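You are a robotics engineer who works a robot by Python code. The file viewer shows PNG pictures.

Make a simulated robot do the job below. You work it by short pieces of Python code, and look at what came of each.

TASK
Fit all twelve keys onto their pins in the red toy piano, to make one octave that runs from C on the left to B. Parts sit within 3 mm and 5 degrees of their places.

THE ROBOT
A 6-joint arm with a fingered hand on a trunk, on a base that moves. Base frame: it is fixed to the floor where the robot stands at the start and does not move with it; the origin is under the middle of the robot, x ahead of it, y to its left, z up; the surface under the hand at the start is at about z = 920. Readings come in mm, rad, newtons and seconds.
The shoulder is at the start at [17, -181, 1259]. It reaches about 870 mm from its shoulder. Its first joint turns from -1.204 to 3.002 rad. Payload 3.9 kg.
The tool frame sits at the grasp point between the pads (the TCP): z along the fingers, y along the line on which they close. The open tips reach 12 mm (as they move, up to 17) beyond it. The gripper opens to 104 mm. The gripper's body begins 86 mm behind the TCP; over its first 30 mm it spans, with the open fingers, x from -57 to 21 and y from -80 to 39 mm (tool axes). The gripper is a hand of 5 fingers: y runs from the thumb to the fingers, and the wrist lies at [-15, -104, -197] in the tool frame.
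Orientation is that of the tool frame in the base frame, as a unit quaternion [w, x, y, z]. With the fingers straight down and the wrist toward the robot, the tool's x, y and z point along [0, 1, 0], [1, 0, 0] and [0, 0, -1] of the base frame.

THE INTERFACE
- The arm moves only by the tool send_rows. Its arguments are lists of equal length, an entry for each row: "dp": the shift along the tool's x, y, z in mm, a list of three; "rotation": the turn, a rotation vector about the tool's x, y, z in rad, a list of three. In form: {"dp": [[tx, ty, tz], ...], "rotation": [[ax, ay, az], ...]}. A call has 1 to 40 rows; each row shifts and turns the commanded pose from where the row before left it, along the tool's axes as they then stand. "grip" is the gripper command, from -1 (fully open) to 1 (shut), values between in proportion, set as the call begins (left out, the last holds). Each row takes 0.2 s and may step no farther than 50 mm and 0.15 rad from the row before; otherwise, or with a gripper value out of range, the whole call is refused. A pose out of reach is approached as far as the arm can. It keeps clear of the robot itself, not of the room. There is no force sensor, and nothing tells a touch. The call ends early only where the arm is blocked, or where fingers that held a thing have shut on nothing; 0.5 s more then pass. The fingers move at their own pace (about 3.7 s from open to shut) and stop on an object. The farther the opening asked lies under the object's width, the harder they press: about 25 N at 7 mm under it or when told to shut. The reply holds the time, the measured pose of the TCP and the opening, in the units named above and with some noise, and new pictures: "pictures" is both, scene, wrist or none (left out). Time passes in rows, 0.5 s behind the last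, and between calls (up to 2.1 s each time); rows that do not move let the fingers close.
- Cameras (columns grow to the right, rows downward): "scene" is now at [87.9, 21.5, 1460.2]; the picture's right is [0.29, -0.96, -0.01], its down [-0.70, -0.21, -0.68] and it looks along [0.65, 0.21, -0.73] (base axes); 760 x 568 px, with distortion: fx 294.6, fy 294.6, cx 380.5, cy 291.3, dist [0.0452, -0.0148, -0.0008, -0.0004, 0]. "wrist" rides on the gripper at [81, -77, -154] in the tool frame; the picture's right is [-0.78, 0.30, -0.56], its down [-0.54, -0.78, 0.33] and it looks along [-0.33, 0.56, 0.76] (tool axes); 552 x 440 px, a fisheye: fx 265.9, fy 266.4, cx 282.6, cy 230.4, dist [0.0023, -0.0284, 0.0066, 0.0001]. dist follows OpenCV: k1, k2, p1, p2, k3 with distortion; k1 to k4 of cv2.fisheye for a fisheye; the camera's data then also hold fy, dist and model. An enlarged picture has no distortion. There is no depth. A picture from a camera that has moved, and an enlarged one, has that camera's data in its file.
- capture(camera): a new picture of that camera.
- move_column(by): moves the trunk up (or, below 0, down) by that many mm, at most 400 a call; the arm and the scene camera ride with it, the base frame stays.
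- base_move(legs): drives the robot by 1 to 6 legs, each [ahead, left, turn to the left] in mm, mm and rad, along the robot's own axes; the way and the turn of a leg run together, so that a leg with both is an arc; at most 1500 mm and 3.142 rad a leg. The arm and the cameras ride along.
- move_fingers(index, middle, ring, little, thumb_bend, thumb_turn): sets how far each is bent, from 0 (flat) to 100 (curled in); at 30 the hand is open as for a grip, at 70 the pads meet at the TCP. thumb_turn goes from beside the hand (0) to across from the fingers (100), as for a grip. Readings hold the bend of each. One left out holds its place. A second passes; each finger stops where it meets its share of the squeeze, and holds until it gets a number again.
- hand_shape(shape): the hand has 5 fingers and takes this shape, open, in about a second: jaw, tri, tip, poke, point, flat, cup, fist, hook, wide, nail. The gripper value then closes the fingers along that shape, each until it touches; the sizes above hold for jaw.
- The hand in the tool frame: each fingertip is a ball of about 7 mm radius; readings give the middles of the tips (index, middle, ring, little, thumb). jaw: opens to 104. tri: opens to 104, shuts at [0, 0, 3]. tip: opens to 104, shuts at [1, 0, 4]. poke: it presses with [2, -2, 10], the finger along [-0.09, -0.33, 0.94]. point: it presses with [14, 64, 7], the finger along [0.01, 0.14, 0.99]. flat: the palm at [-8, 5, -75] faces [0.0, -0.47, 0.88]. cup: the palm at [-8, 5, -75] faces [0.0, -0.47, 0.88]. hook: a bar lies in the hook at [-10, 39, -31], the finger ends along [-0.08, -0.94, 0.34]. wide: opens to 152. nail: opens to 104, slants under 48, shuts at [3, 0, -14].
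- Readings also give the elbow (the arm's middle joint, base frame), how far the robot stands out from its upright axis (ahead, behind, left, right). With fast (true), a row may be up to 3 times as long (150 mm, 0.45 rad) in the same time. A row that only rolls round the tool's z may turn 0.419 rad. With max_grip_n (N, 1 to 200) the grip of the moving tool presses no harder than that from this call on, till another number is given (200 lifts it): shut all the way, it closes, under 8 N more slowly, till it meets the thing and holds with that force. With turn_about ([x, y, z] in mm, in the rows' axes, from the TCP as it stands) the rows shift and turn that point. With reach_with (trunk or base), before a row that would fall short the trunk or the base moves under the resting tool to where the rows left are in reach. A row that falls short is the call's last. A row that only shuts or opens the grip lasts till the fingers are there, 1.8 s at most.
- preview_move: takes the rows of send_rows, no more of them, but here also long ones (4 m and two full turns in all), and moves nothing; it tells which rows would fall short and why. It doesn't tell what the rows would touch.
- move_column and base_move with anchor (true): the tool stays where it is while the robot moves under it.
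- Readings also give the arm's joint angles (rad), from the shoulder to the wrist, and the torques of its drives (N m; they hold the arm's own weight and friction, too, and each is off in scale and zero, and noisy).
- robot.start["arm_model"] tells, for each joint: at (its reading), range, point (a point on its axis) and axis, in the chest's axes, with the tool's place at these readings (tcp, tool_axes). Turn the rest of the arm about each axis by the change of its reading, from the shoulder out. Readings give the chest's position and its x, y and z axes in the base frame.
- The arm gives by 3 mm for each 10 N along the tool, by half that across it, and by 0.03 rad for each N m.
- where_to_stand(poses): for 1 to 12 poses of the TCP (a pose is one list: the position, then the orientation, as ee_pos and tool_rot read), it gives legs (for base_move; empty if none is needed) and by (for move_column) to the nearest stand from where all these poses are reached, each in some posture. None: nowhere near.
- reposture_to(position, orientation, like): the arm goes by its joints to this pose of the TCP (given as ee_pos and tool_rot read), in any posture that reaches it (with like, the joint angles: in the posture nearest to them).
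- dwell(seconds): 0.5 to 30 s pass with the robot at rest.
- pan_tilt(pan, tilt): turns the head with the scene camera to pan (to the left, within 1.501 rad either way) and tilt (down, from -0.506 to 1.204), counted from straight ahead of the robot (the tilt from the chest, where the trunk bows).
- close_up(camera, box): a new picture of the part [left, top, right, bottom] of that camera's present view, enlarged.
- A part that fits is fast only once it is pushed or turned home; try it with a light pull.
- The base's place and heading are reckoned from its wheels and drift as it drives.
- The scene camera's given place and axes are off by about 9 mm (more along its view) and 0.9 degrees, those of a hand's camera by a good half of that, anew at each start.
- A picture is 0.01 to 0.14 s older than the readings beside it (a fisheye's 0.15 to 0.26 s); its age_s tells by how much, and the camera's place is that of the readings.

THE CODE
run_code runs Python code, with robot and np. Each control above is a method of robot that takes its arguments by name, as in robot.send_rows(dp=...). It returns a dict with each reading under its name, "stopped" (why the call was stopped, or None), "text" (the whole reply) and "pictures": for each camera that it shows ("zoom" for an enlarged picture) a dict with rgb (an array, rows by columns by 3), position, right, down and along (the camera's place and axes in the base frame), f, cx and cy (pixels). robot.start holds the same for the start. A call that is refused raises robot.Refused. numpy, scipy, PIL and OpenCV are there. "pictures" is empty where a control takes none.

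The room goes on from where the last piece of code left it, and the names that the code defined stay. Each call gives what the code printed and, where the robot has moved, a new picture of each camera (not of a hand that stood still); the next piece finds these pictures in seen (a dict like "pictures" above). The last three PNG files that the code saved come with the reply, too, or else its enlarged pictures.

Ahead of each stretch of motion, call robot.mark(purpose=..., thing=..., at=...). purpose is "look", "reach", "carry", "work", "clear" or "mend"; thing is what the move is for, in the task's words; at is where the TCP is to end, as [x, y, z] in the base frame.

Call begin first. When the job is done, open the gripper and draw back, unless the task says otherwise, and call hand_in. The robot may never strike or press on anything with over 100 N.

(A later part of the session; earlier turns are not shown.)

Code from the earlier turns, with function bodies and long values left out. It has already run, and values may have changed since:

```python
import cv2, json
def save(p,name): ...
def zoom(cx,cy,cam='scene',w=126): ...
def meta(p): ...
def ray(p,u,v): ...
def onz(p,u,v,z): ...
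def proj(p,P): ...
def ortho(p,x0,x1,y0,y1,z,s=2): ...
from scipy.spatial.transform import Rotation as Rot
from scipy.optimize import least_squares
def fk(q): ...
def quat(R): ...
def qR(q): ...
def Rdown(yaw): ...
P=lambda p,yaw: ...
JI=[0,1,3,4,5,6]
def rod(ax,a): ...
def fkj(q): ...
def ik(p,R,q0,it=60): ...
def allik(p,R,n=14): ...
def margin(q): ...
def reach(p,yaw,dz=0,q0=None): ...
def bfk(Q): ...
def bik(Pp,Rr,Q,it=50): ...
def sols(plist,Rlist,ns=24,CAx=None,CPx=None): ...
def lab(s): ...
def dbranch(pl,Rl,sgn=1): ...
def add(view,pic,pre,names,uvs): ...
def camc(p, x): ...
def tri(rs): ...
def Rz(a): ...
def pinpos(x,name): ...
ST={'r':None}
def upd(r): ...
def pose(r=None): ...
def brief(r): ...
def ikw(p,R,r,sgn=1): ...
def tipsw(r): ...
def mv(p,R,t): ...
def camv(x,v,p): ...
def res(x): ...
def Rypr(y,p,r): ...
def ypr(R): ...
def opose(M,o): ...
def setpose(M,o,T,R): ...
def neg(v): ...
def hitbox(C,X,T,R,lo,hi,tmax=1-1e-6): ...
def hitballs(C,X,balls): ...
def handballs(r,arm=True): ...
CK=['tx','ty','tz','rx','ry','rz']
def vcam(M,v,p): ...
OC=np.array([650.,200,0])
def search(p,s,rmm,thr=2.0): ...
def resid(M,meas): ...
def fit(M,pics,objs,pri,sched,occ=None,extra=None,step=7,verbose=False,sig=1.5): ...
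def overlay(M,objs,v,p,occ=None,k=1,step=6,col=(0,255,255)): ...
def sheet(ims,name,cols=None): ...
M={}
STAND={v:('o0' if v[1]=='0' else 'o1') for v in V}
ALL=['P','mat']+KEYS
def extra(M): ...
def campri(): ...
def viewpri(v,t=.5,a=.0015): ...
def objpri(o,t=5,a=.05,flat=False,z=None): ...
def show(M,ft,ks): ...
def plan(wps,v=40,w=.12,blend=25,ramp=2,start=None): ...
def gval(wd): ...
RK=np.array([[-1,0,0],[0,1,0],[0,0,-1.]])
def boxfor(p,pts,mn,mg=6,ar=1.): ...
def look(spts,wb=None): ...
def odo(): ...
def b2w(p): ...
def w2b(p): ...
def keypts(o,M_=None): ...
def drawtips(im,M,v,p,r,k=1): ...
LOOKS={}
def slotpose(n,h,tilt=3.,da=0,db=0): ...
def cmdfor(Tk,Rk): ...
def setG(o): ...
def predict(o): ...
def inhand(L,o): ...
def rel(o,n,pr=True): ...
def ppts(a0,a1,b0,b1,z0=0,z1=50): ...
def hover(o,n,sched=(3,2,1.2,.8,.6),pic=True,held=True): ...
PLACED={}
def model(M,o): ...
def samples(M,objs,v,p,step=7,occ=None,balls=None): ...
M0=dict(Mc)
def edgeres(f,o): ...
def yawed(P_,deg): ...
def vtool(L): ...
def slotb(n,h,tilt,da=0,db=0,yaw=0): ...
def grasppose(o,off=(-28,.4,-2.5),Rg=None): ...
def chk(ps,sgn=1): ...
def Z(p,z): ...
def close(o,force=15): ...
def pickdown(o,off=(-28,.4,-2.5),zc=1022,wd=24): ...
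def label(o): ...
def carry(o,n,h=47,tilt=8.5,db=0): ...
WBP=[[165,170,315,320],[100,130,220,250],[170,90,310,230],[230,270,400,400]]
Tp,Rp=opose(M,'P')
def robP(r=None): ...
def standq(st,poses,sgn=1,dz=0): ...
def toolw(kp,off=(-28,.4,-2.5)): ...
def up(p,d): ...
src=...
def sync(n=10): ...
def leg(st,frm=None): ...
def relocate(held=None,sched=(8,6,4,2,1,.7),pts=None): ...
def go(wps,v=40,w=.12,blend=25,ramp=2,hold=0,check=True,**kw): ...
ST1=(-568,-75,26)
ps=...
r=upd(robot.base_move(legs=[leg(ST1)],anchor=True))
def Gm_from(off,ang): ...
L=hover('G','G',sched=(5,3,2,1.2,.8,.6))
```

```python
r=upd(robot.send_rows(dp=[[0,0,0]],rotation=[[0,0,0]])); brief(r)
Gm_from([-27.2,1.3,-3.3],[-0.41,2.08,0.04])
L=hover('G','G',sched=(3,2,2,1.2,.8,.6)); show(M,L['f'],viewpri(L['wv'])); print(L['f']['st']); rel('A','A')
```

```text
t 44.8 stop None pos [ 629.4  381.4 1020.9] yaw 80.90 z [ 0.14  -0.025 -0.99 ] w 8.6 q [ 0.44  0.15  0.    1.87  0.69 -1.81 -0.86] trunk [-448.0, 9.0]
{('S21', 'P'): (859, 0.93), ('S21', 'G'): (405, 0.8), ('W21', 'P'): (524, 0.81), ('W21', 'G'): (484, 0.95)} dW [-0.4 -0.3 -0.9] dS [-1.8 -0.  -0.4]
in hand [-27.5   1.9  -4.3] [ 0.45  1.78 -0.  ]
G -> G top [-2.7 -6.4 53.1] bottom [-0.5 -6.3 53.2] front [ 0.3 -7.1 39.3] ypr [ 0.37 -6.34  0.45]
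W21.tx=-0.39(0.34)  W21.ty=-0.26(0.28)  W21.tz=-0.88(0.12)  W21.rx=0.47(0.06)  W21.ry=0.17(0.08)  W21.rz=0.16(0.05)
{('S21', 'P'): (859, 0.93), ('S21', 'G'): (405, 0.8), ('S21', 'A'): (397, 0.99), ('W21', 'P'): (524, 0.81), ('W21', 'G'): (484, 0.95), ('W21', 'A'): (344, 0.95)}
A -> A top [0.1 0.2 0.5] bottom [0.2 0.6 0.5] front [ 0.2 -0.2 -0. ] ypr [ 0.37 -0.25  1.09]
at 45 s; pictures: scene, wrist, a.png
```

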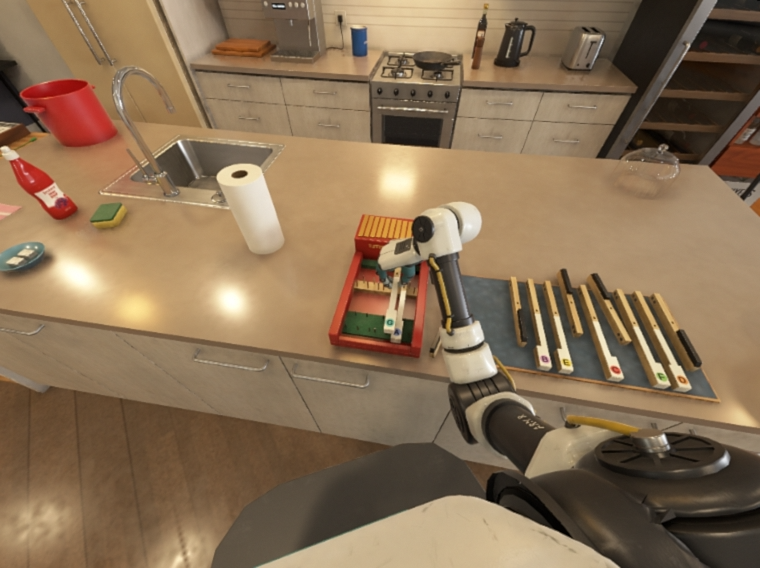

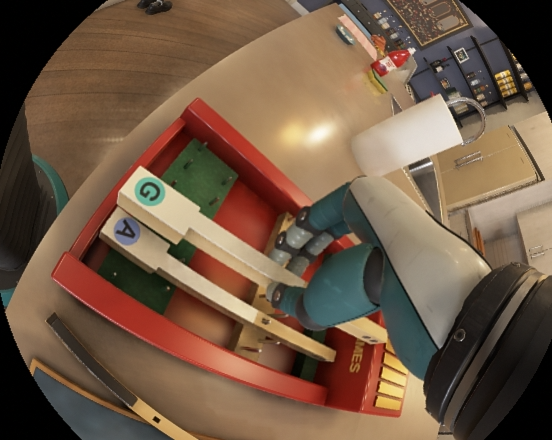

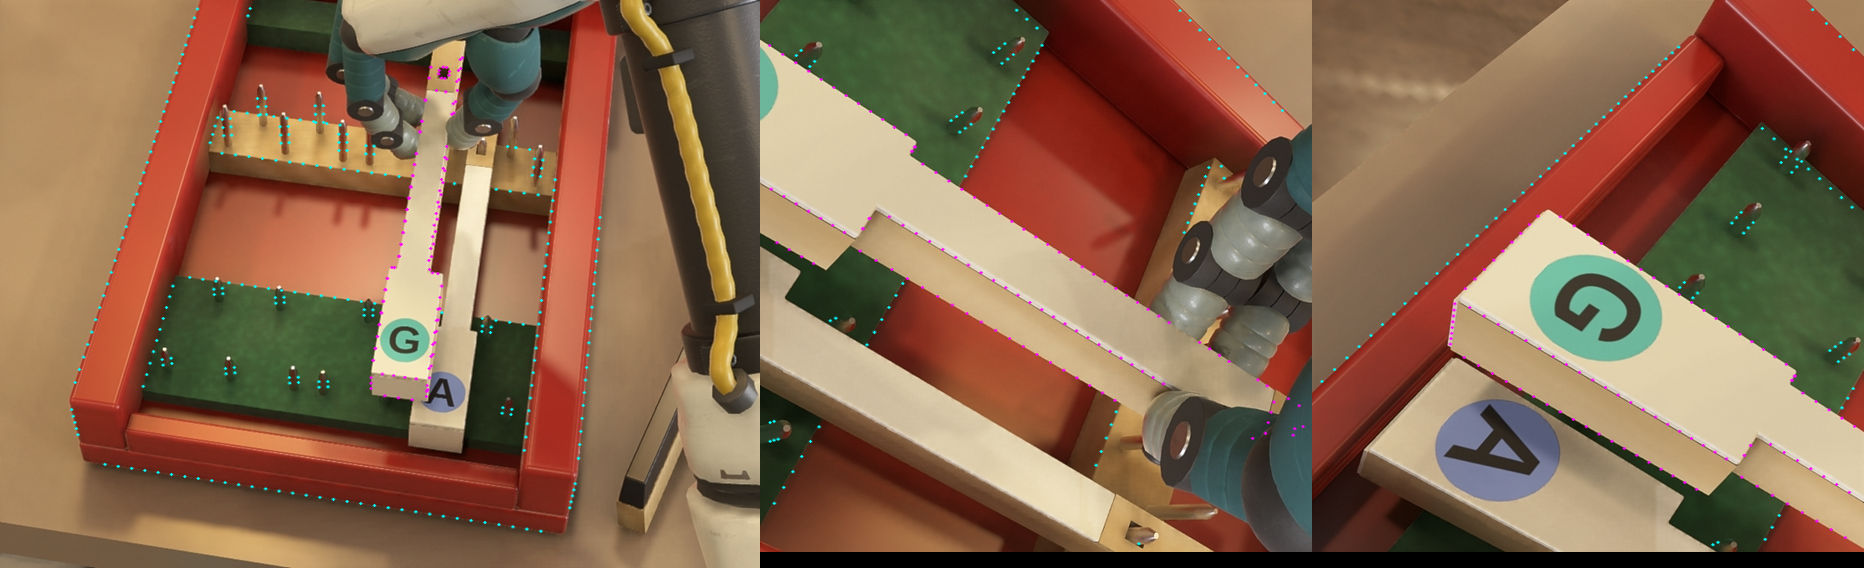

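```python
pr={**viewpri(L['sv'],1.5,.003),**viewpri(L['wv'],2,.005),**objpri('G'),**objpri('A',.15,.002)}
for k in range(3):
    f=fit(M,L['pics'],['P','G','A'],pr,[2,1.5,1.2,1,.8,.6],occ=ALL); print(f['st']); rel('G','G'); print(inhand(L,'G')); show(M,f,list(viewpri(L['wv']))+list(viewpri(L['sv'])))
g=dict(f); g['meas']=[f['meas'][i] for i in (0,2,5)]; edgeres(g,'G')
v,p=L['pics'][0]; im=overlay(M,['P','G'],v,p,ALL,k=2.5,step=10)
sheet([im[50:1100,850:1300],overlay(M,['P','G','A'],*L['pics'][5],ALL,k=1.5,step=12),overlay(M,['P','G','A'],*L['pics'][4],ALL,step=12)],'a.png')
```

```text
{('S21', 'P'): (862, 0.94), ('S21', 'G'): (406, 0.8), ('S21', 'A'): (397, 0.99), ('W21', 'P'): (499, 0.84), ('W21', 'G'): (485, 0.95), ('W21', 'A'): (344, 0.95)}
G -> G top [-2.7 -6.4 53. ] bottom [-0.5 -6.2 53.1] front [ 0.3 -7.1 39.3] ypr [ 0.38 -6.28  0.5 ]
(array([-27.5,   1.9,  -4.2]), array([0.46, 1.82, 0.01]))
W21.tx=-0.40(0.35)  W21.ty=-0.14(0.29)  W21.tz=-0.91(0.12)  W21.rx=0.50(0.06)  W21.ry=0.18(0.08)  W21.rz=0.20(0.05)  S21.tx=-1.71(0.78)  S21.ty=0.02(0.80)  S21.tz=-0.38(0.37)  S21.rx=-0.01(0.06)  S21.ry=0.15(0.06)  S21.rz=-0.08(0.04)
{('S21', 'P'): (863, 0.93), ('S21', 'G'): (406, 0.8), ('S21', 'A'): (397, 1.0), ('W21', 'P'): (496, 0.84), ('W21', 'G'): (485, 0.95), ('W21', 'A'): (344, 0.95)}
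G -> G top [-2.7 -6.4 53. ] bottom [-0.5 -6.2 53.1] front [ 0.3 -7.1 39.3] ypr [ 0.38 -6.27  0.51]
(array([-27.5,   1.9,  -4.2]), array([0.46, 1.82, 0.01]))
W21.tx=-0.40(0.35)  W21.ty=-0.11(0.30)  W21.tz=-0.91(0.13)  W21.rx=0.51(0.06)  W21.ry=0.18(0.08)  W21.rz=0.21(0.05)  S21.tx=-1.68(0.78)  S21.ty=0.03(0.80)  S21.tz=-0.34(0.37)  S21.rx=-0.01(0.06)  S21.ry=0.15(0.06)  S21.rz=-0.08(0.04)
{('S21', 'P'): (863, 0.93), ('S21', 'G'): (406, 0.8), ('S21', 'A'): (397, 1.0), ('W21', 'P'): (496, 0.84), ('W21', 'G'): (485, 0.95), ('W21', 'A'): (344, 0.95)}
G -> G top [-2.6 -6.4 53. ] bottom [-0.5 -6.2 53.1] front [ 0.3 -7.1 39.3] ypr [ 0.38 -6.26  0.51]
(array([-27.5,   1.9,  -4.2]), array([0.47, 1.82, 0.01]))
W21.tx=-0.40(0.35)  W21.ty=-0.08(0.30)  W21.tz=-0.90(0.13)  W21.rx=0.51(0.06)  W21.ry=0.18(0.08)  W21.rz=0.22(0.05)  S21.tx=-1.66(0.78)  S21.ty=0.02(0.80)  S21.tz=-0.34(0.37)  S21.rx=-0.01(0.06)  S21.ry=0.15(0.06)  S21.rz=-0.08(0.04)
S21 1603
    [-10.  -6.  -0.] [-10.   6.  -0.] 4 0.18 +- 0.05 g 26
    [-151.  -13.   -0.] [-151.   10.   -0.] 8 -0.14 +- 0.08 g 32
    [-151.  -13.  -20.] [-151.   10.  -20.] 7 0.10 +- 0.18 g 40
    [-10.   6.   0.] [108.   6.   0.] 5 0.31 +- 0.03 g 45
    [-103.    6.   -0.] [-10.   6.  -0.] 27 -0.02 +- 0.18 g 22
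    [-151.   10.   -0.] [-103.   10.   -0.] 17 -0.01 +- 0.06 g 61
    [-103.    6.   -0.] [-10.   6.  -0.] 27 -0.00 +- 0.18 g 22
    [-151.   10.   -0.] [-103.   10.   -0.] 17 0.01 +- 0.06 g 61
    [-151.   10.    0.] [-151.   10.  -20.] 7 0.10 +- 0.17 g 34
    [-103.   -6.   -0.] [-10.  -6.  -0.] 22 0.01 +- 0.12 g 7
    [-151.  -13.   -0.] [-103.  -13.   -0.] 17 0.08 +- 0.09 g 17
    [-103.   -6.  -20.] [108.  -6. -20.] 28 -0.54 +- 0.06 g 56
    [-151.  -13.  -20.] [-103.  -13.  -20.] 16 -0.51 +- 0.60 g 19
    [-151.  -13.    0.] [-151.  -13.  -20.] 7 0.00 +- 0.30 g 17
W21 884
    [-10.  -6.  -0.] [-10.   6.  -0.] 7 0.36 +- 0.33 g 4
    [-103.    6.   -0.] [-10.   6.  -0.] 52 0.05 +- 0.04 g 41
    [-151.   10.   -0.] [-103.   10.   -0.] 24 -0.02 +- 0.01 g 55
    [-103.   -6.   -0.] [-10.  -6.  -0.] 44 -0.07 +- 0.02 g 29
    [-151.  -13.   -0.] [-103.  -13.   -0.] 14 0.04 +- 0.01 g 34
    [-103.   -6.  -20.] [108.  -6. -20.] 20 0.01 +- 0.03 g 37
    [-151.  -13.  -20.] [-103.  -13.  -20.] 9 0.07 +- 0.00 g 54
    [-103.   -6.   -0.] [-103.  -13.   -0.] 4 -0.01 +- 0.01 g 31
    [-103.   -6.   -0.] [-103.  -13.   -0.] 5 0.01 +- 0.01 g 31
W21 690
    [-10.  -6.  -0.] [-10.   6.  -0.] 5 0.23 +- 0.26 g 7
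    [-103.    6.   -0.] [-10.   6.  -0.] 15 0.10 +- 0.06 g 32
    [-103.   -6.   -0.] [-10.  -6.  -0.] 21 -0.03 +- 0.02 g 28
    [-103.   -6.  -20.] [108.  -6. -20.] 10 0.04 +- 0.02 g 39
at 45 s; pictures: a.png
```

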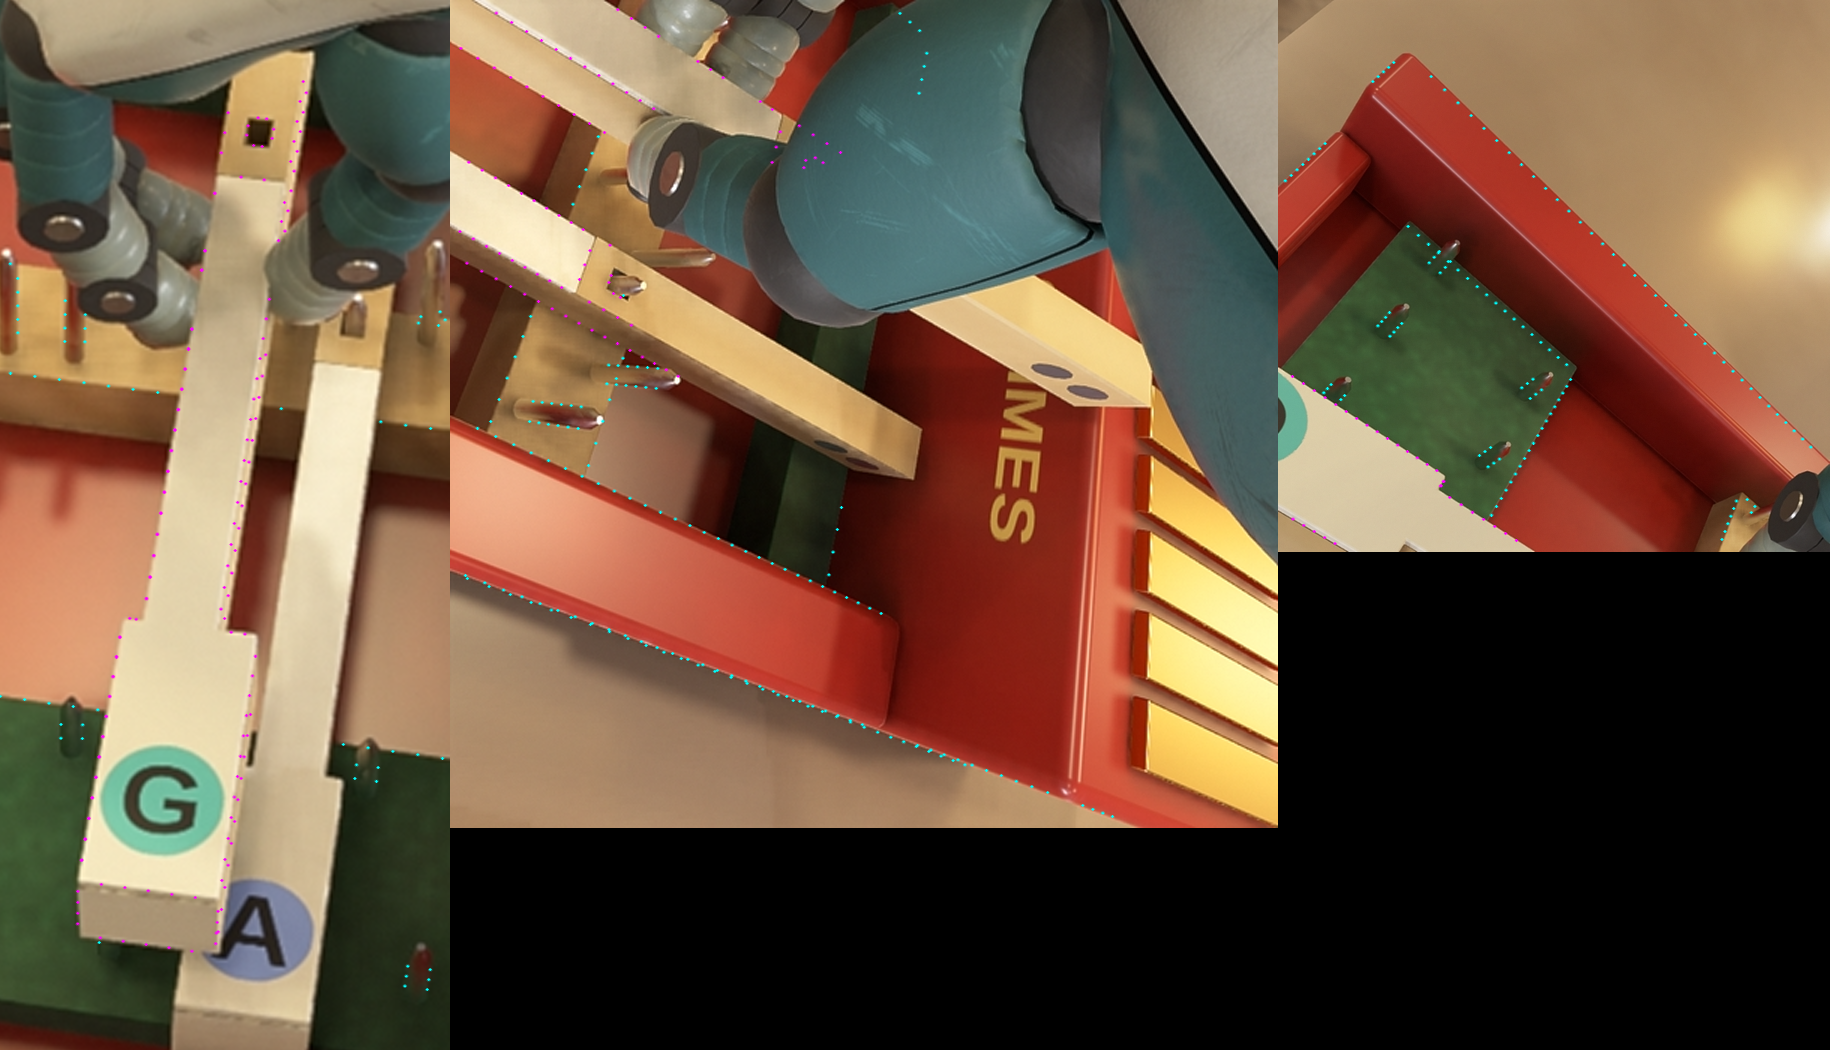

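```python
s1=open('lib1.py').read()
s1=s1.replace("ok=~hitballs(C,X,balls)","ok=~hitballs(C,X,balls) if v[0]=='S' or int(v[1:])<5 else ~handmask(q,X)")
s1+='''
HM=np.zeros((440,552),np.uint8)
cv2.fillPoly(HM,[np.array([(262,262),(271,230),(296,203),(345,176),(380,172),(490,260),(552,260),(552,440),(418,440),(423,387),(393,362),(380,313),(345,327),(310,336),(288,326),(262,318),(259,290),(273,278),(298,283),(281,271)])],1)
def handmask(q,X):
    uv=proj(dict(q,model='fisheye',f=265.9,fy=266.4,cx=282.6,cy=230.4,dist=[0.0023,-0.0284,0.0066,0.0001]),X).round().astype(int)
    return HM[np.clip(uv[:,1],0,439),np.clip(uv[:,0],0,551)]>0
'''
open('lib1.py','w').write(s1); exec(s1)
f=fit(M,L['pics'],['P','G','A'],pr,[2,1.5,1.2,1,.8,.6],occ=ALL); print(f['st']); rel('G','G'); print(inhand(L,'G')); setG('G')
r=go([cmdfor(*slotb('G',45,8.5,da=-.3,db=.3))],v=5,w=.02,ramp=1,hold=2)
L=hover('G','G')
```

```text
{('S21', 'P'): (860, 0.94), ('S21', 'G'): (406, 0.79), ('S21', 'A'): (397, 1.0), ('W21', 'P'): (475, 0.86), ('W21', 'G'): (491, 0.9), ('W21', 'A'): (448, 0.95)}
G -> G top [-2.7 -6.4 52.9] bottom [-0.5 -6.2 53. ] front [ 0.3 -7.1 39.3] ypr [ 0.38 -6.24  0.59]
(array([-27.5,   1.8,  -4.2]), array([0.49, 1.84, 0.03]))
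rows 6 t 46.0 pos [ 631.   388.6 1012.3] err [ 0.4 -0.7  0.3] [ 0.4   0.25 -0.09] w 8.6 trunk 9.0 q [ 0.42  0.11  1.87  0.61 -1.78 -0.9 ]
{('S22', 'P'): (683, 0.94), ('S22', 'G'): (401, 0.98), ('W22', 'P'): (478, 0.9), ('W22', 'G'): (499, 0.88)} dW [-0.4  0.4 -1.6] dS [0.9 0.4 0.4]
in hand [-27.5   1.5  -3.4] [ 0.61  2.02 -0.06]
G -> G top [-2.3 -0.2 44.2] bottom [ 0.5 -0.4 44.4] front [ 1.8 -0.4 26.5] ypr [ 0.01 -8.13 -0.43]
at 46 s; pictures: scene, wrist, a.png
```

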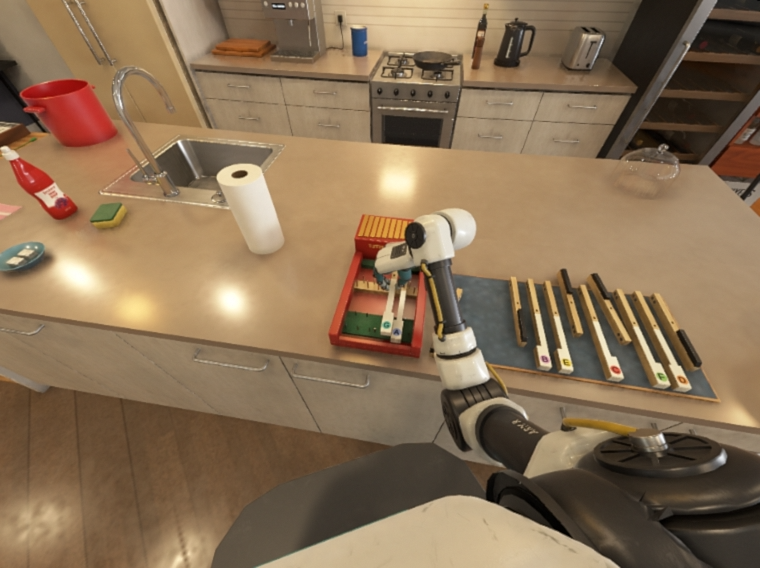

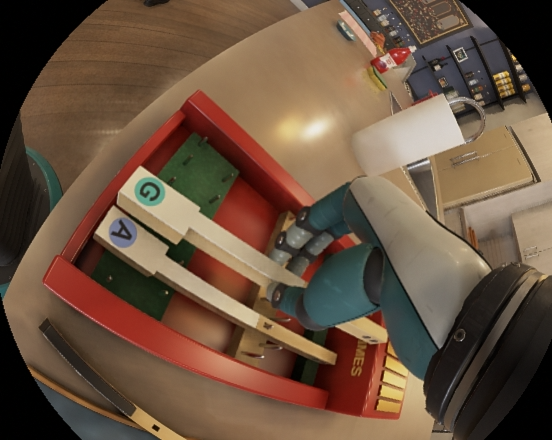

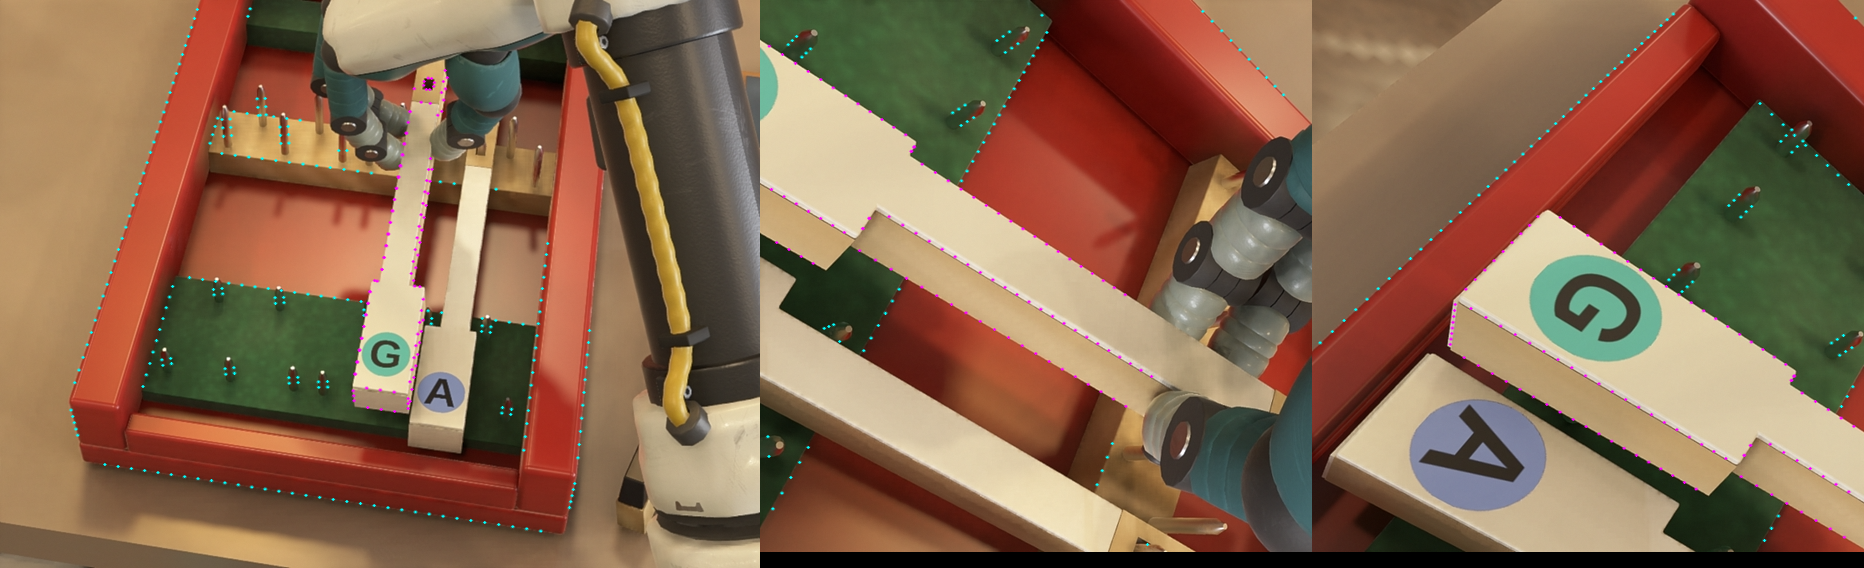

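```python
r=go([cmdfor(*slotb('G',43,8.3,da=-.2,db=.1)),cmdfor(*slotb('G',31,8.6,da=-.4,db=.1))],v=5,w=.02,blend=.5,ramp=1,hold=2)
L=hover('G','G'); top,bot,fr,an=rel('G','G',False)
if max(abs(bot[1]),abs(fr[1]))<1.2 and abs(bot[0])<1.5 and abs(an[1]+8.6)<.8:
    r=go([cmdfor(*slotb('G',29.5,8.7,da=-.4)),cmdfor(*slotb('G',24,8.5,da=-.3)),cmdfor(*slotb('G',16,6.5,da=.2))],v=4,w=.02,blend=.5,ramp=1,hold=2)
    L=hover('G','G')
```

```text
rows 6 t 47.3 pos [628.7 390.2 998.5] err [-1.   0.3  0.1] [-0.13  0.09 -0.05] w 8.6 trunk 9.0 q [ 0.39  0.1   1.87  0.59 -1.74 -0.93]
{('S23', 'P'): (638, 0.92), ('S23', 'G'): (358, 0.99), ('W23', 'P'): (449, 0.88), ('W23', 'G'): (446, 0.89)} dW [ 1.1  0.6 -0.9] dS [1.7 0.7 1. ]
in hand [-27.5   1.3  -3.2] [ 0.65  2.21 -0.08]
G -> G top [-4.3  1.4 29.8] bottom [-1.3  1.3 30.1] front [ 0.1  1.3 11.1] ypr [-0.   -8.63 -0.43]
at 47 s; pictures: scene, wrist, a.png
```

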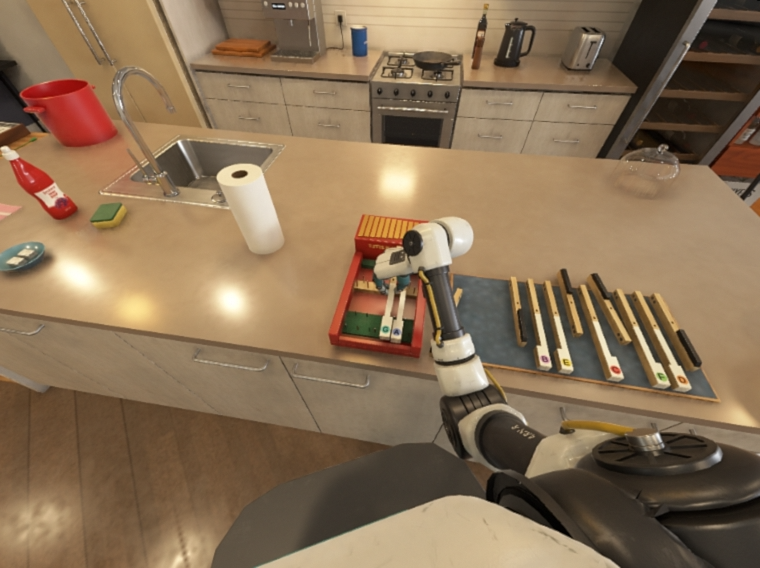

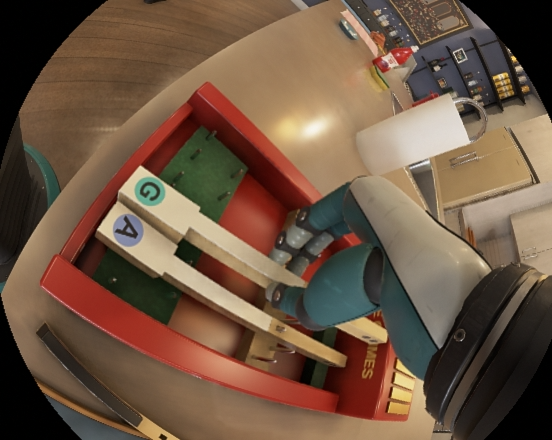

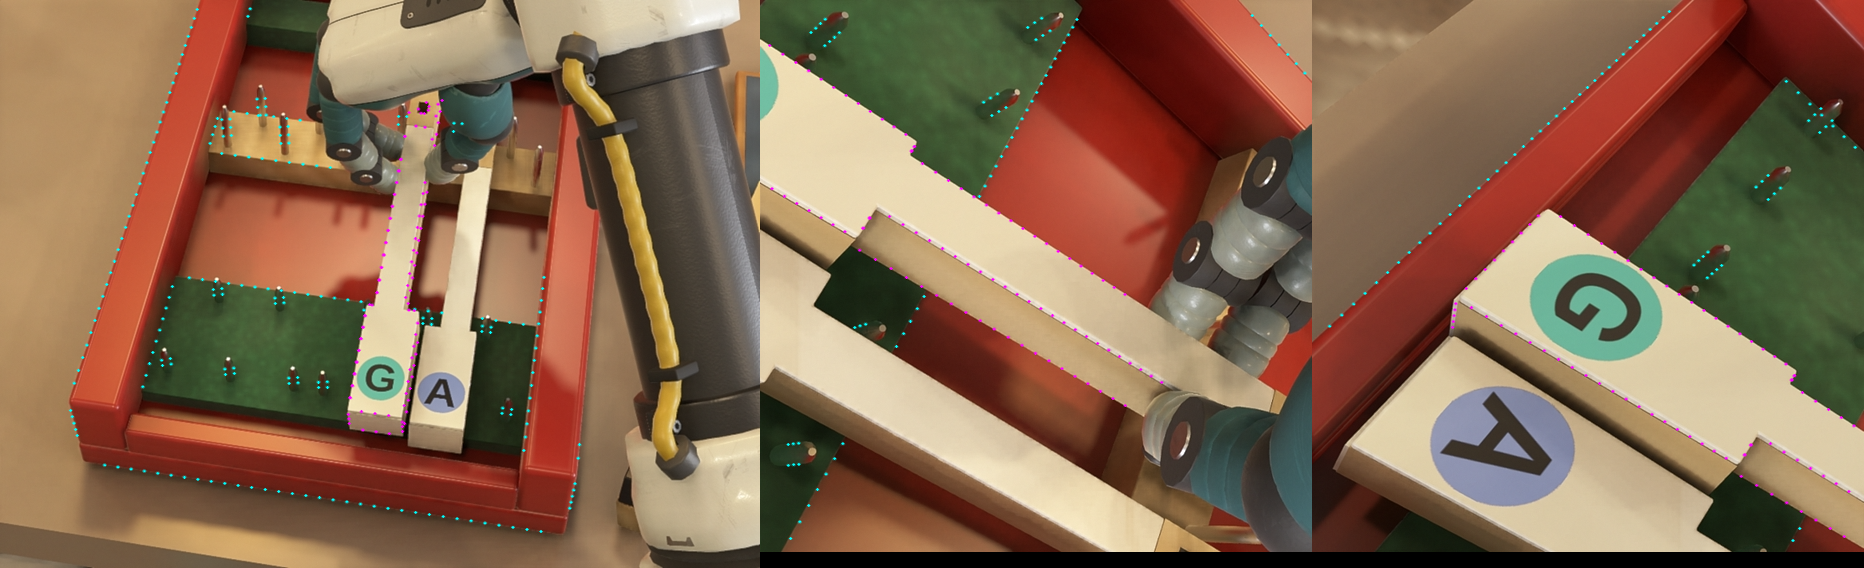

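```python
def errs(ns):
    prev=None
    for n in ns:
        LL=LOOKS[n]
        if not any(v[0]=='W' for v,_ in LL['pics']): continue
        pv,Rv=vtool(LL); pc,Rc=LL['cmd']; pm,Rm=pose(LL['r']); s=STAND[LL['wv']]; Ro=Rz(M.get(s+'.yaw',0)); pv=(pv-OC-[M.get(s+'.x',0),M.get(s+'.y',0),0])@Ro+OC
        q=np.array(LL['r']['joint angles'])
        print(n,'cmd',(Rp.T@pc).round(1),'vis-cmd',(Rp.T@(pv-pc)).round(1),np.degrees(Rp.T@Rot.from_matrix(Ro.T@Rv@Rc.T).as_rotvec()).round(2),'read-cmd',(Rp.T@(pm-pc)).round(1),'dq',None if prev is None else (q-prev)[JI]); prev=q
r=go([cmdfor(*slotb('G',29.8,8.7,da=-.7,db=.5)),cmdfor(*slotb('G',26,8.7,da=-.6,db=.4))],v=1.5,w=.02,blend=.2,ramp=0,hold=2)
L=hover('G','G'); errs(range(12,ST['n']+1))
```

```text
rows 6 t 48.8 pos [629.5 388.5 994.9] err [-0.7 -0.3  0.6] [ 0.05  0.3  -0.17] w 7.5 trunk 9.0 q [ 0.38  0.11  1.86  0.61 -1.72 -0.93]
{('S24', 'P'): (675, 0.94), ('S24', 'G'): (334, 1.0), ('W24', 'P'): (463, 0.9), ('W24', 'G'): (442, 0.88)} dW [ 0.   0.6 -1.2] dS [0.5 0.3 0.5]
in hand [-27.2   1.5  -3.2] [ 0.93  2.01 -0.6 ]
G -> G top [-4.7 -0.4 26.2] bottom [-1.7 -0.5 26.4] front [-0.3 -0.8  7.5] ypr [ 0.16 -8.64 -0.41]
12 cmd [632.2 455.6 994.1] vis-cmd [ 2.5 -0.2  0.8] [0.18 0.1  0.06] read-cmd [1.4 1.3 0.5] dq None
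13 cmd [631.4 455.1 993.3] vis-cmd [ 1.3 -1.2  1.2] [-0.03  0.3   0.19] read-cmd [ 0.1 -0.5  0.8] dq [-0.019 -0.006  0.036 -0.019  0.     0.007]
14 cmd [631.8 456.2 990.1] vis-cmd [ 1.3 -0.4  1.5] [0.16 0.16 0.15] read-cmd [0.9 0.2 0.8] dq [ 0.003 -0.007 -0.017 -0.01   0.004 -0.024]
15 cmd [631.8 455.6 978.1] vis-cmd [ 1.2 -0.2  2.1] [0.19 0.19 0.01] read-cmd [0.7 1.1 0.7] dq [-0.01   0.002 -0.021 -0.002  0.026 -0.014]
16 cmd [631.8 455.6 978.1] vis-cmd [0.7 0.2 1.9] [0.16 0.14 0.18] read-cmd [0.3 1.5 0.7] dq [ 0.    -0.002  0.    -0.002  0.    -0.004]
17 cmd [569.7 206.6 948.1] vis-cmd [ 1.3  0.3 -0.2] [ 0.17 -0.09  0.35] read-cmd [ 0.2  0.8 -0.3] dq [-0.428  0.664  0.403  0.655  0.038  0.096]
18 cmd [ 564.6  480.1 1015.7] vis-cmd [-1.3 -6.2  8. ] [-0.16  0.68  0.37] read-cmd [-1.1 -4.9  4.6] dq [ 0.238 -0.835  0.049 -0.861 -0.188  0.016]
20 cmd [ 563.9  474.3 1021.2] vis-cmd [0.8 0.1 0.9] [0.95 0.25 0.45] read-cmd [-0.3 -0.8 -0.5] dq [-0.103  0.383  0.174  0.332  0.033  0.197]
21 cmd [ 563.9  474.3 1021.2] vis-cmd [ 1.1 -0.2  0.9] [0.71 0.12 0.31] read-cmd [-0.2 -1.1 -0.3] dq [ 0.001  0.     0.     0.    -0.002  0.   ]
22 cmd [ 563.7  481.1 1012. ] vis-cmd [ 1.9 -1.1  1.2] [0.39 0.3  0.18] read-cmd [ 0.5 -0.7  0.3] dq [-0.021 -0.044  0.    -0.075  0.032 -0.042]
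23 cmd [562.7 481.5 998.4] vis-cmd [ 1.  -0.   0.5] [-0.01  0.08  0.08] read-cmd [-1.   0.2  0.1] dq [-0.029 -0.012 -0.008 -0.021  0.04  -0.031]
24 cmd [563.3 480.5 994.3] vis-cmd [ 0.1 -0.7  0.9] [ 0.15  0.34 -0.01] read-cmd [-0.6 -0.4  0.6] dq [-0.011  0.014 -0.002  0.021  0.017  0.003]
at 49 s; pictures: scene, wrist, a.png
```

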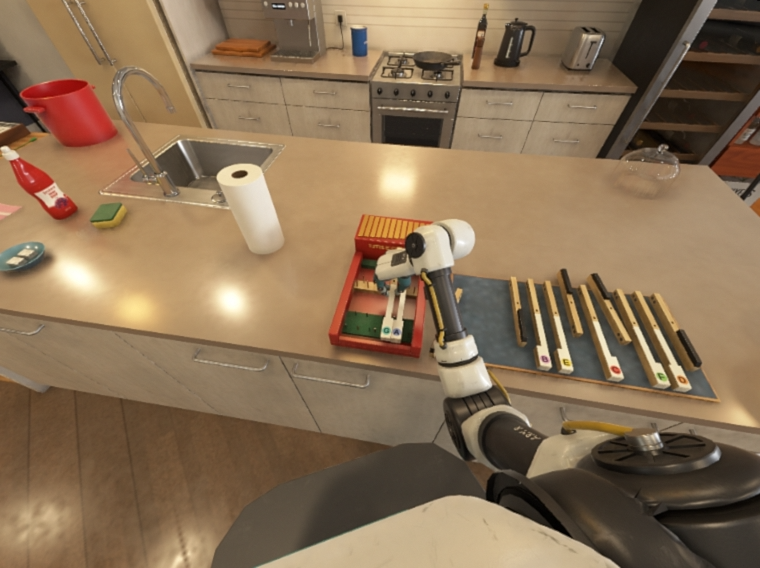

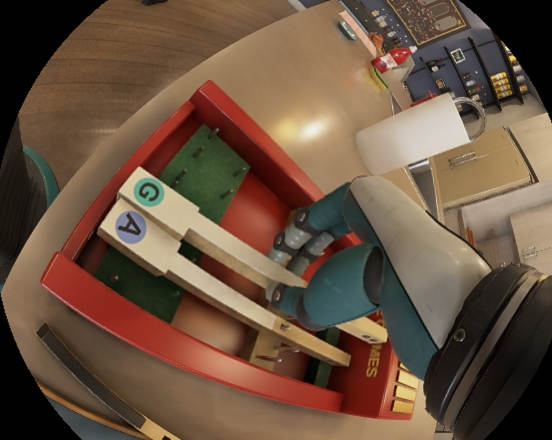

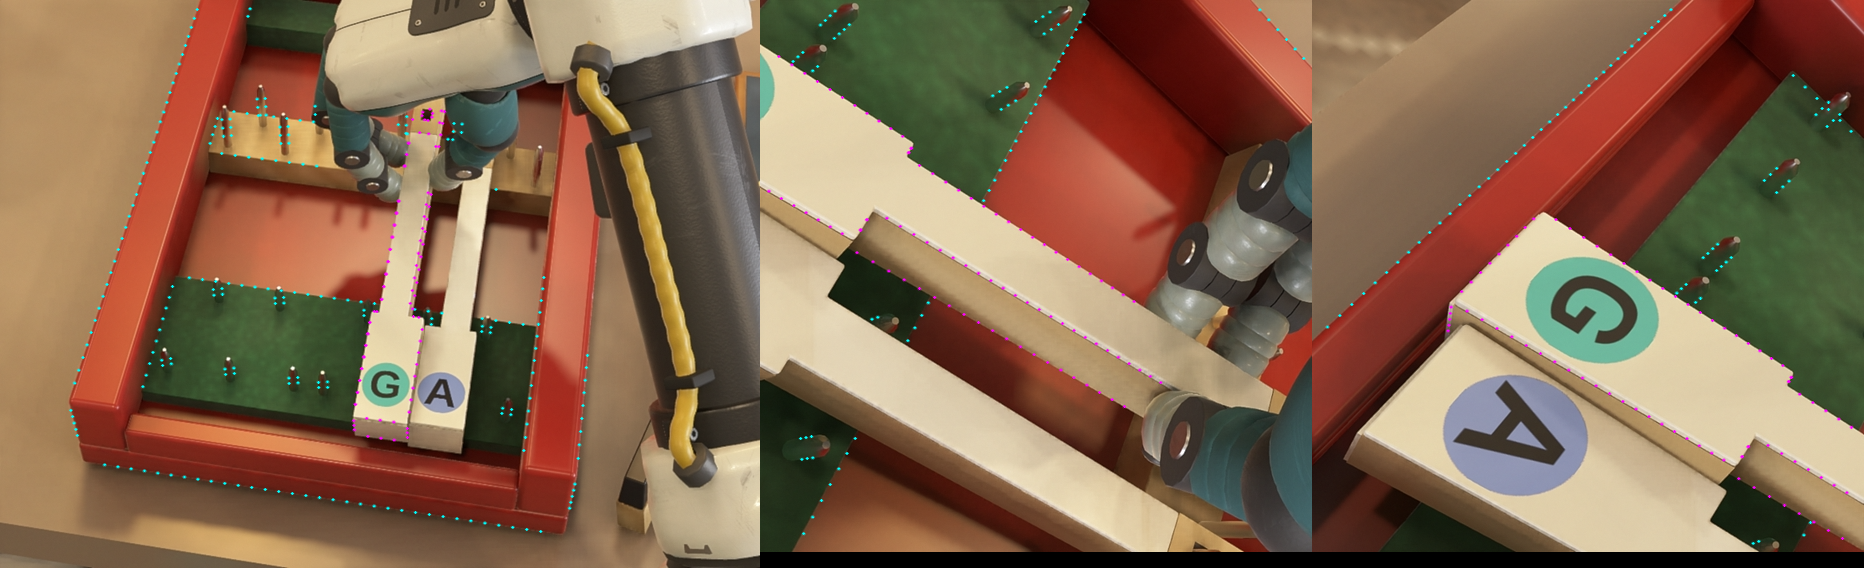

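```python
def release(o,n,wd=19):
    robot.mark(purpose='clear',thing=label(o),at=(ST['cmd'][0]+[0,0,35]).tolist())
    r=upd(robot.send_rows(dp=[[0,0,0]]*2,rotation=[[0,0,0]]*2,grip=gval(wd))); print('w',r['grip_width'],r['stopped'])
    setpose(M,o,*slotb(n,.4,0)); L=hover(o,n,sched=(2,1.5,1,.8,.6),held=False); PLACED[o]=n; return L
r=go([cmdfor(*slotb('G',23,8.3,da=-.6,db=-.2)),cmdfor(*slotb('G',15,6.3,da=-.3,db=-.2))],v=3,w=.02,blend=.5,ramp=1,hold=2)
L=hover('G','G'); top,bot,fr,an=rel('G','G',False)
if bot[2]<19 and fr[2]<5: L=release('G','G')
```

```text
rows 7 t 50.3 pos [630.9 389.5 983.9] err [-1.2  0.8 -0.2] [ 0.04 -0.06 -0.24] w 7.5 trunk 9.0 q [ 0.38  0.12  1.82  0.64 -1.7  -0.92]
{('S25', 'P'): (694, 0.93), ('S25', 'G'): (351, 0.99), ('W25', 'P'): (465, 0.89), ('W25', 'G'): (412, 0.93)} dW [ 1.5  0.2 -1.1] dS [1.  0.4 0.6]
in hand [-27.    1.5  -3.2] [ 1.05  1.86 -0.02]
G -> G top [-2.   0.2 15.3] bottom [ 0.4  0.4 15.4] front [1.3 0.  0.3] ypr [ 0.16 -6.88  0.48]
w 18.0 None
{('S26', 'P'): (697, 0.92), ('S26', 'G'): (369, 0.85), ('W26', 'P'): (456, 0.88), ('W26', 'G'): (450, 0.89)} dW [ 1.7 -0.1 -1.3] dS [-0.1  0.1  0.1]
G -> G top [-0.2  0.3  0.6] bottom [-0.3 -0.4  0.6] front [-0.3 -0.5  1. ] ypr [ 0.05  0.18 -1.99]
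at 52 s; pictures: scene, wrist, a.png
```

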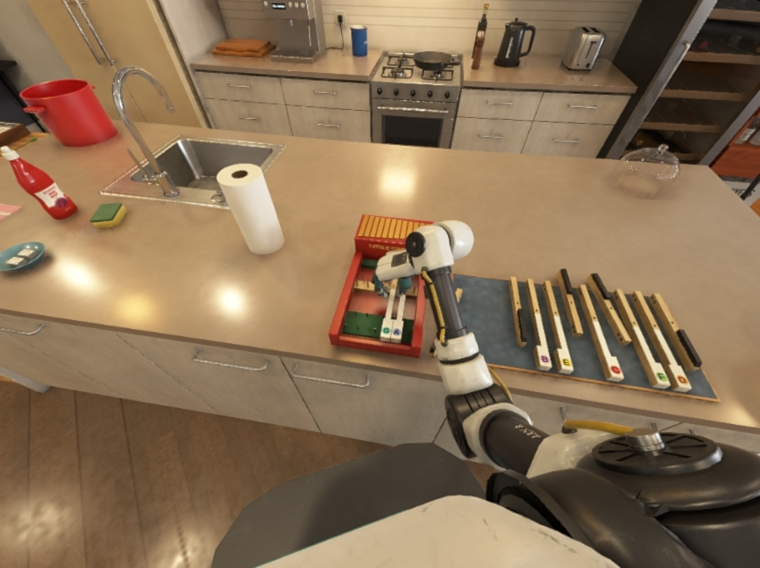

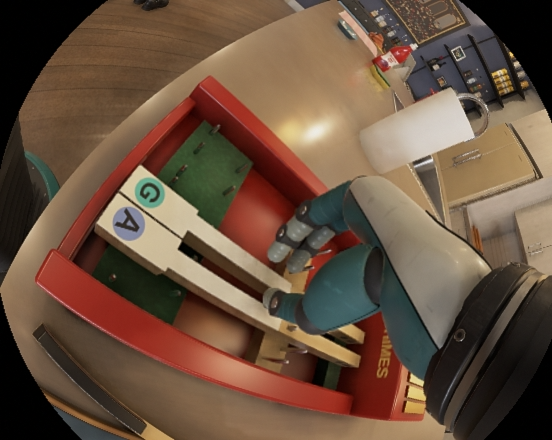

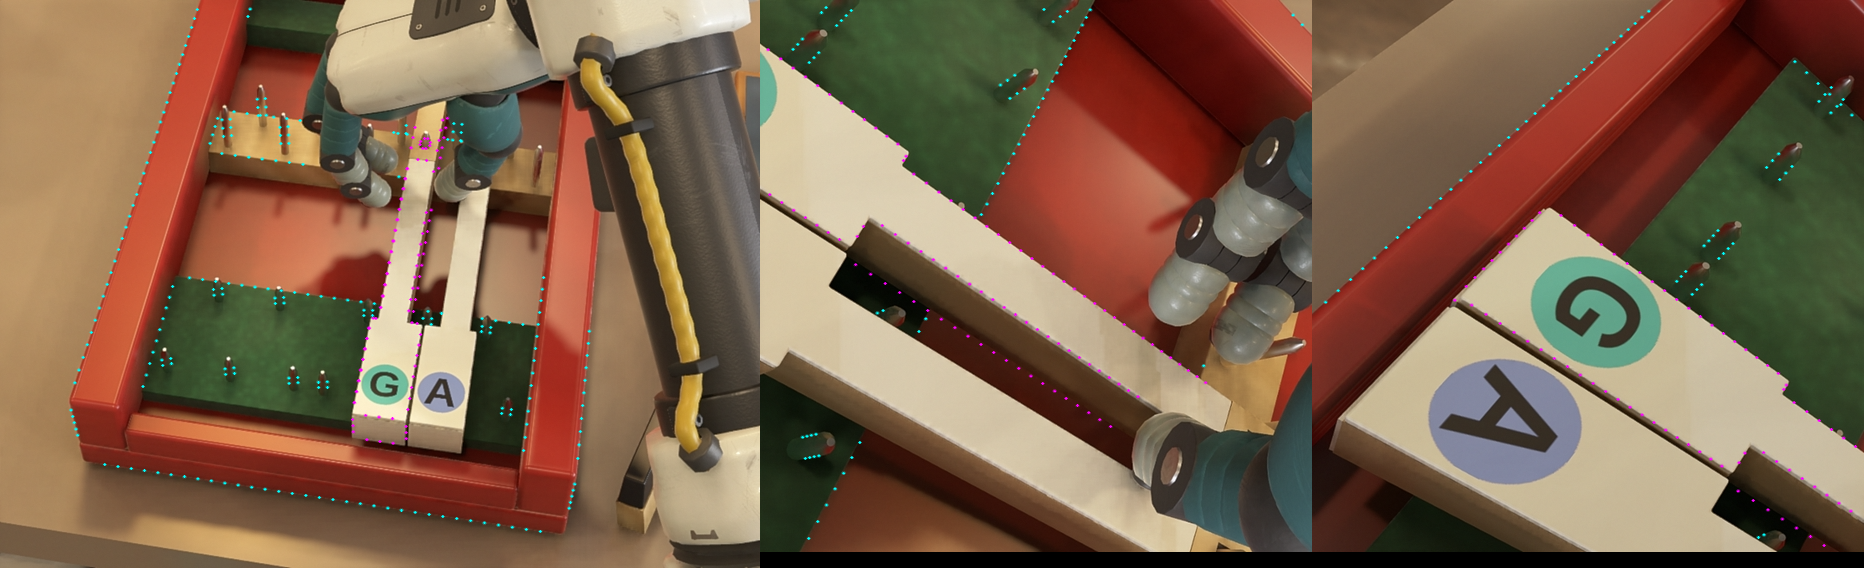

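```python
src=r'''
EM=np.array([1.2,-.4,1.0]); EA=np.radians([.12,.17,.12])
def setG2(L,o,k=.6):
    pv,Rv=vtool(L); Ro,_=odo(); pc,Rc=ST['cmd']; pc=b2w(pc); Rc=Ro@Rc; Tk,Rk=opose(M,o)
    e=(1-k)*(pv-pc)+k*Rp@EM; a=(1-k)*Rot.from_matrix(Rv@Rc.T).as_rotvec()+k*Rp@EA
    Re=Rot.from_rotvec(a).as_matrix()@Rc; T2=pc+e+Re@Rv.T@(Tk-pv); R2=Re@Rv.T@Rk
    ST['G']=(Rc.T@(T2-pc),Rc.T@R2); print('vis-cmd',(Rp.T@(pv-pc)).round(1),np.degrees(Rp.T@Rot.from_matrix(Rv@Rc.T).as_rotvec()).round(2))
def hover(o,n,sched=(4,3,2,1.5,1.2,1,.8),pic=True,held=True):
    b=np.clip(M['b'+n],-30,30)
    L=look([ppts(-168,35,b-85,b+85,-15,50),ppts(-60,130,-110,110,0,50)],WBP)
    if held: predict(o)
    pr={**viewpri(L['sv'],1,.002),**viewpri(L['wv'],1.5,.004),**objpri(o,3,.03)}
    if not held: pr[o+'.rol']=(0,.003)
    for k in PLACED:
        if k!=o: pr.update(objpri(k,.15,.002))
    objs=['P',o]+[k for k in PLACED if k!=o]
    f=fit(M,L['pics'],objs,pr,[{'*':min(s,2.5),o:s} for s in sched],occ=ALL); L['f']=f
    print({k:v for k,v in f['st'].items() if k[1] in('P',o)},'dW',np.round([M[L['wv']+'.'+k] for k in CK[:3]],1),'dS',np.round([M[L['sv']+'.'+k] for k in CK[:3]],1))
    if held: setG(o); setG2(L,o); L['ih']=inhand(L,o); print('in hand',*L['ih'])
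    L['rel']=rel(o,n)
    if pic: sheet([overlay(M,['P',o],v,p,ALL,step=14) for v,p in [L['pics'][0],L['pics'][2]]],'a.png')
    return L
def survey(keys,pic=False):
    old={o:opose(M,o) for o in keys}; groups=[keys[i:i+4] for i in range(0,len(keys),4)]
    L=look([np.vstack([keypts(o) for o in g]) for g in groups],[]); pr=viewpri(L['sv'],1,.002)
    for o in keys: pr.update(objpri(o,2,.03,flat=o!='b1',z=.2))
    f=fit(M,L['pics'],ALL,pr,[3,2,1,.7])
    for o in keys:
        T,R=opose(M,o); print(o,(Rp.T@(T-old[o][0])).round(1),np.degrees(ypr(old[o][1].T@R)).round(1),f['st'].get((L['sv'],o)))
        if np.linalg.norm(T-old[o][0])<.6 and abs(ypr(old[o][1].T@R)[0])<.005: setpose(M,o,*old[o])
    return L
'''
open('lib7.py','w').write(src); exec(src)
setpose(M,'G',*slotb('G',.5,0,da=-.2,db=.1))
survey(['b2','B','E','b3','C','b4','F','D','b5'])
r=pickdown('B',off=(-28,.4,-2),wd=20); L=close('B')
sheet([drawtips(overlay(M,['B'],v,p,ALL,step=12),M,v,p,L['r']) for v,p in L['pics'][:2]],'a.png')
```

```text
b2 [-0.   0.4 -0. ] [ 0. -0.  0.] (221, 0.97)
B [ 0.   0.4 -0. ] [ 0. -0. -0.] (270, 0.98)
E [ 0.   0.4 -0. ] [ 0. -0. -0.] (453, 0.99)
b3 [ 0.   0.5 -0. ] [ 0.  0. -0.] (403, 1.0)
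C [ 0.   0.4 -0. ] [ 0. -0. -0.] (509, 0.99)
b4 [0.1 0.4 0. ] [ 0.1  0.  -0. ] (482, 0.99)
F [ 0.   0.4 -0. ] [ 0.1 -0.   0. ] (577, 0.99)
D [ 0.1  0.3 -0. ] [ 0.1 -0.   0. ] (486, 1.0)
b5 [ 0.1  0.4 -0. ] [0.1 0.  0. ] (501, 1.0)
rows 19 t 55.8 pos [579.8  31.2 950.3] err [-1.1  0.8  1.7] [ 0.09 -0.35 -0.31] w 20.0 trunk 9.0 q [-0.05  1.21  1.43  1.85 -1.29 -1.38]
w 8.3 [[8.8, 9.8, 3.7], [-9.8, 11.4, 4.7], [-0.4, -10.6, 1.9]]
in hand [-27.9   0.4  -2.6] [-0.02 -0.09 -1.21] {('S28', 'B'): (175, 0.9), ('W28', 'B'): (439, 0.95)}
at 57 s; pictures: scene, wrist, a.png
```

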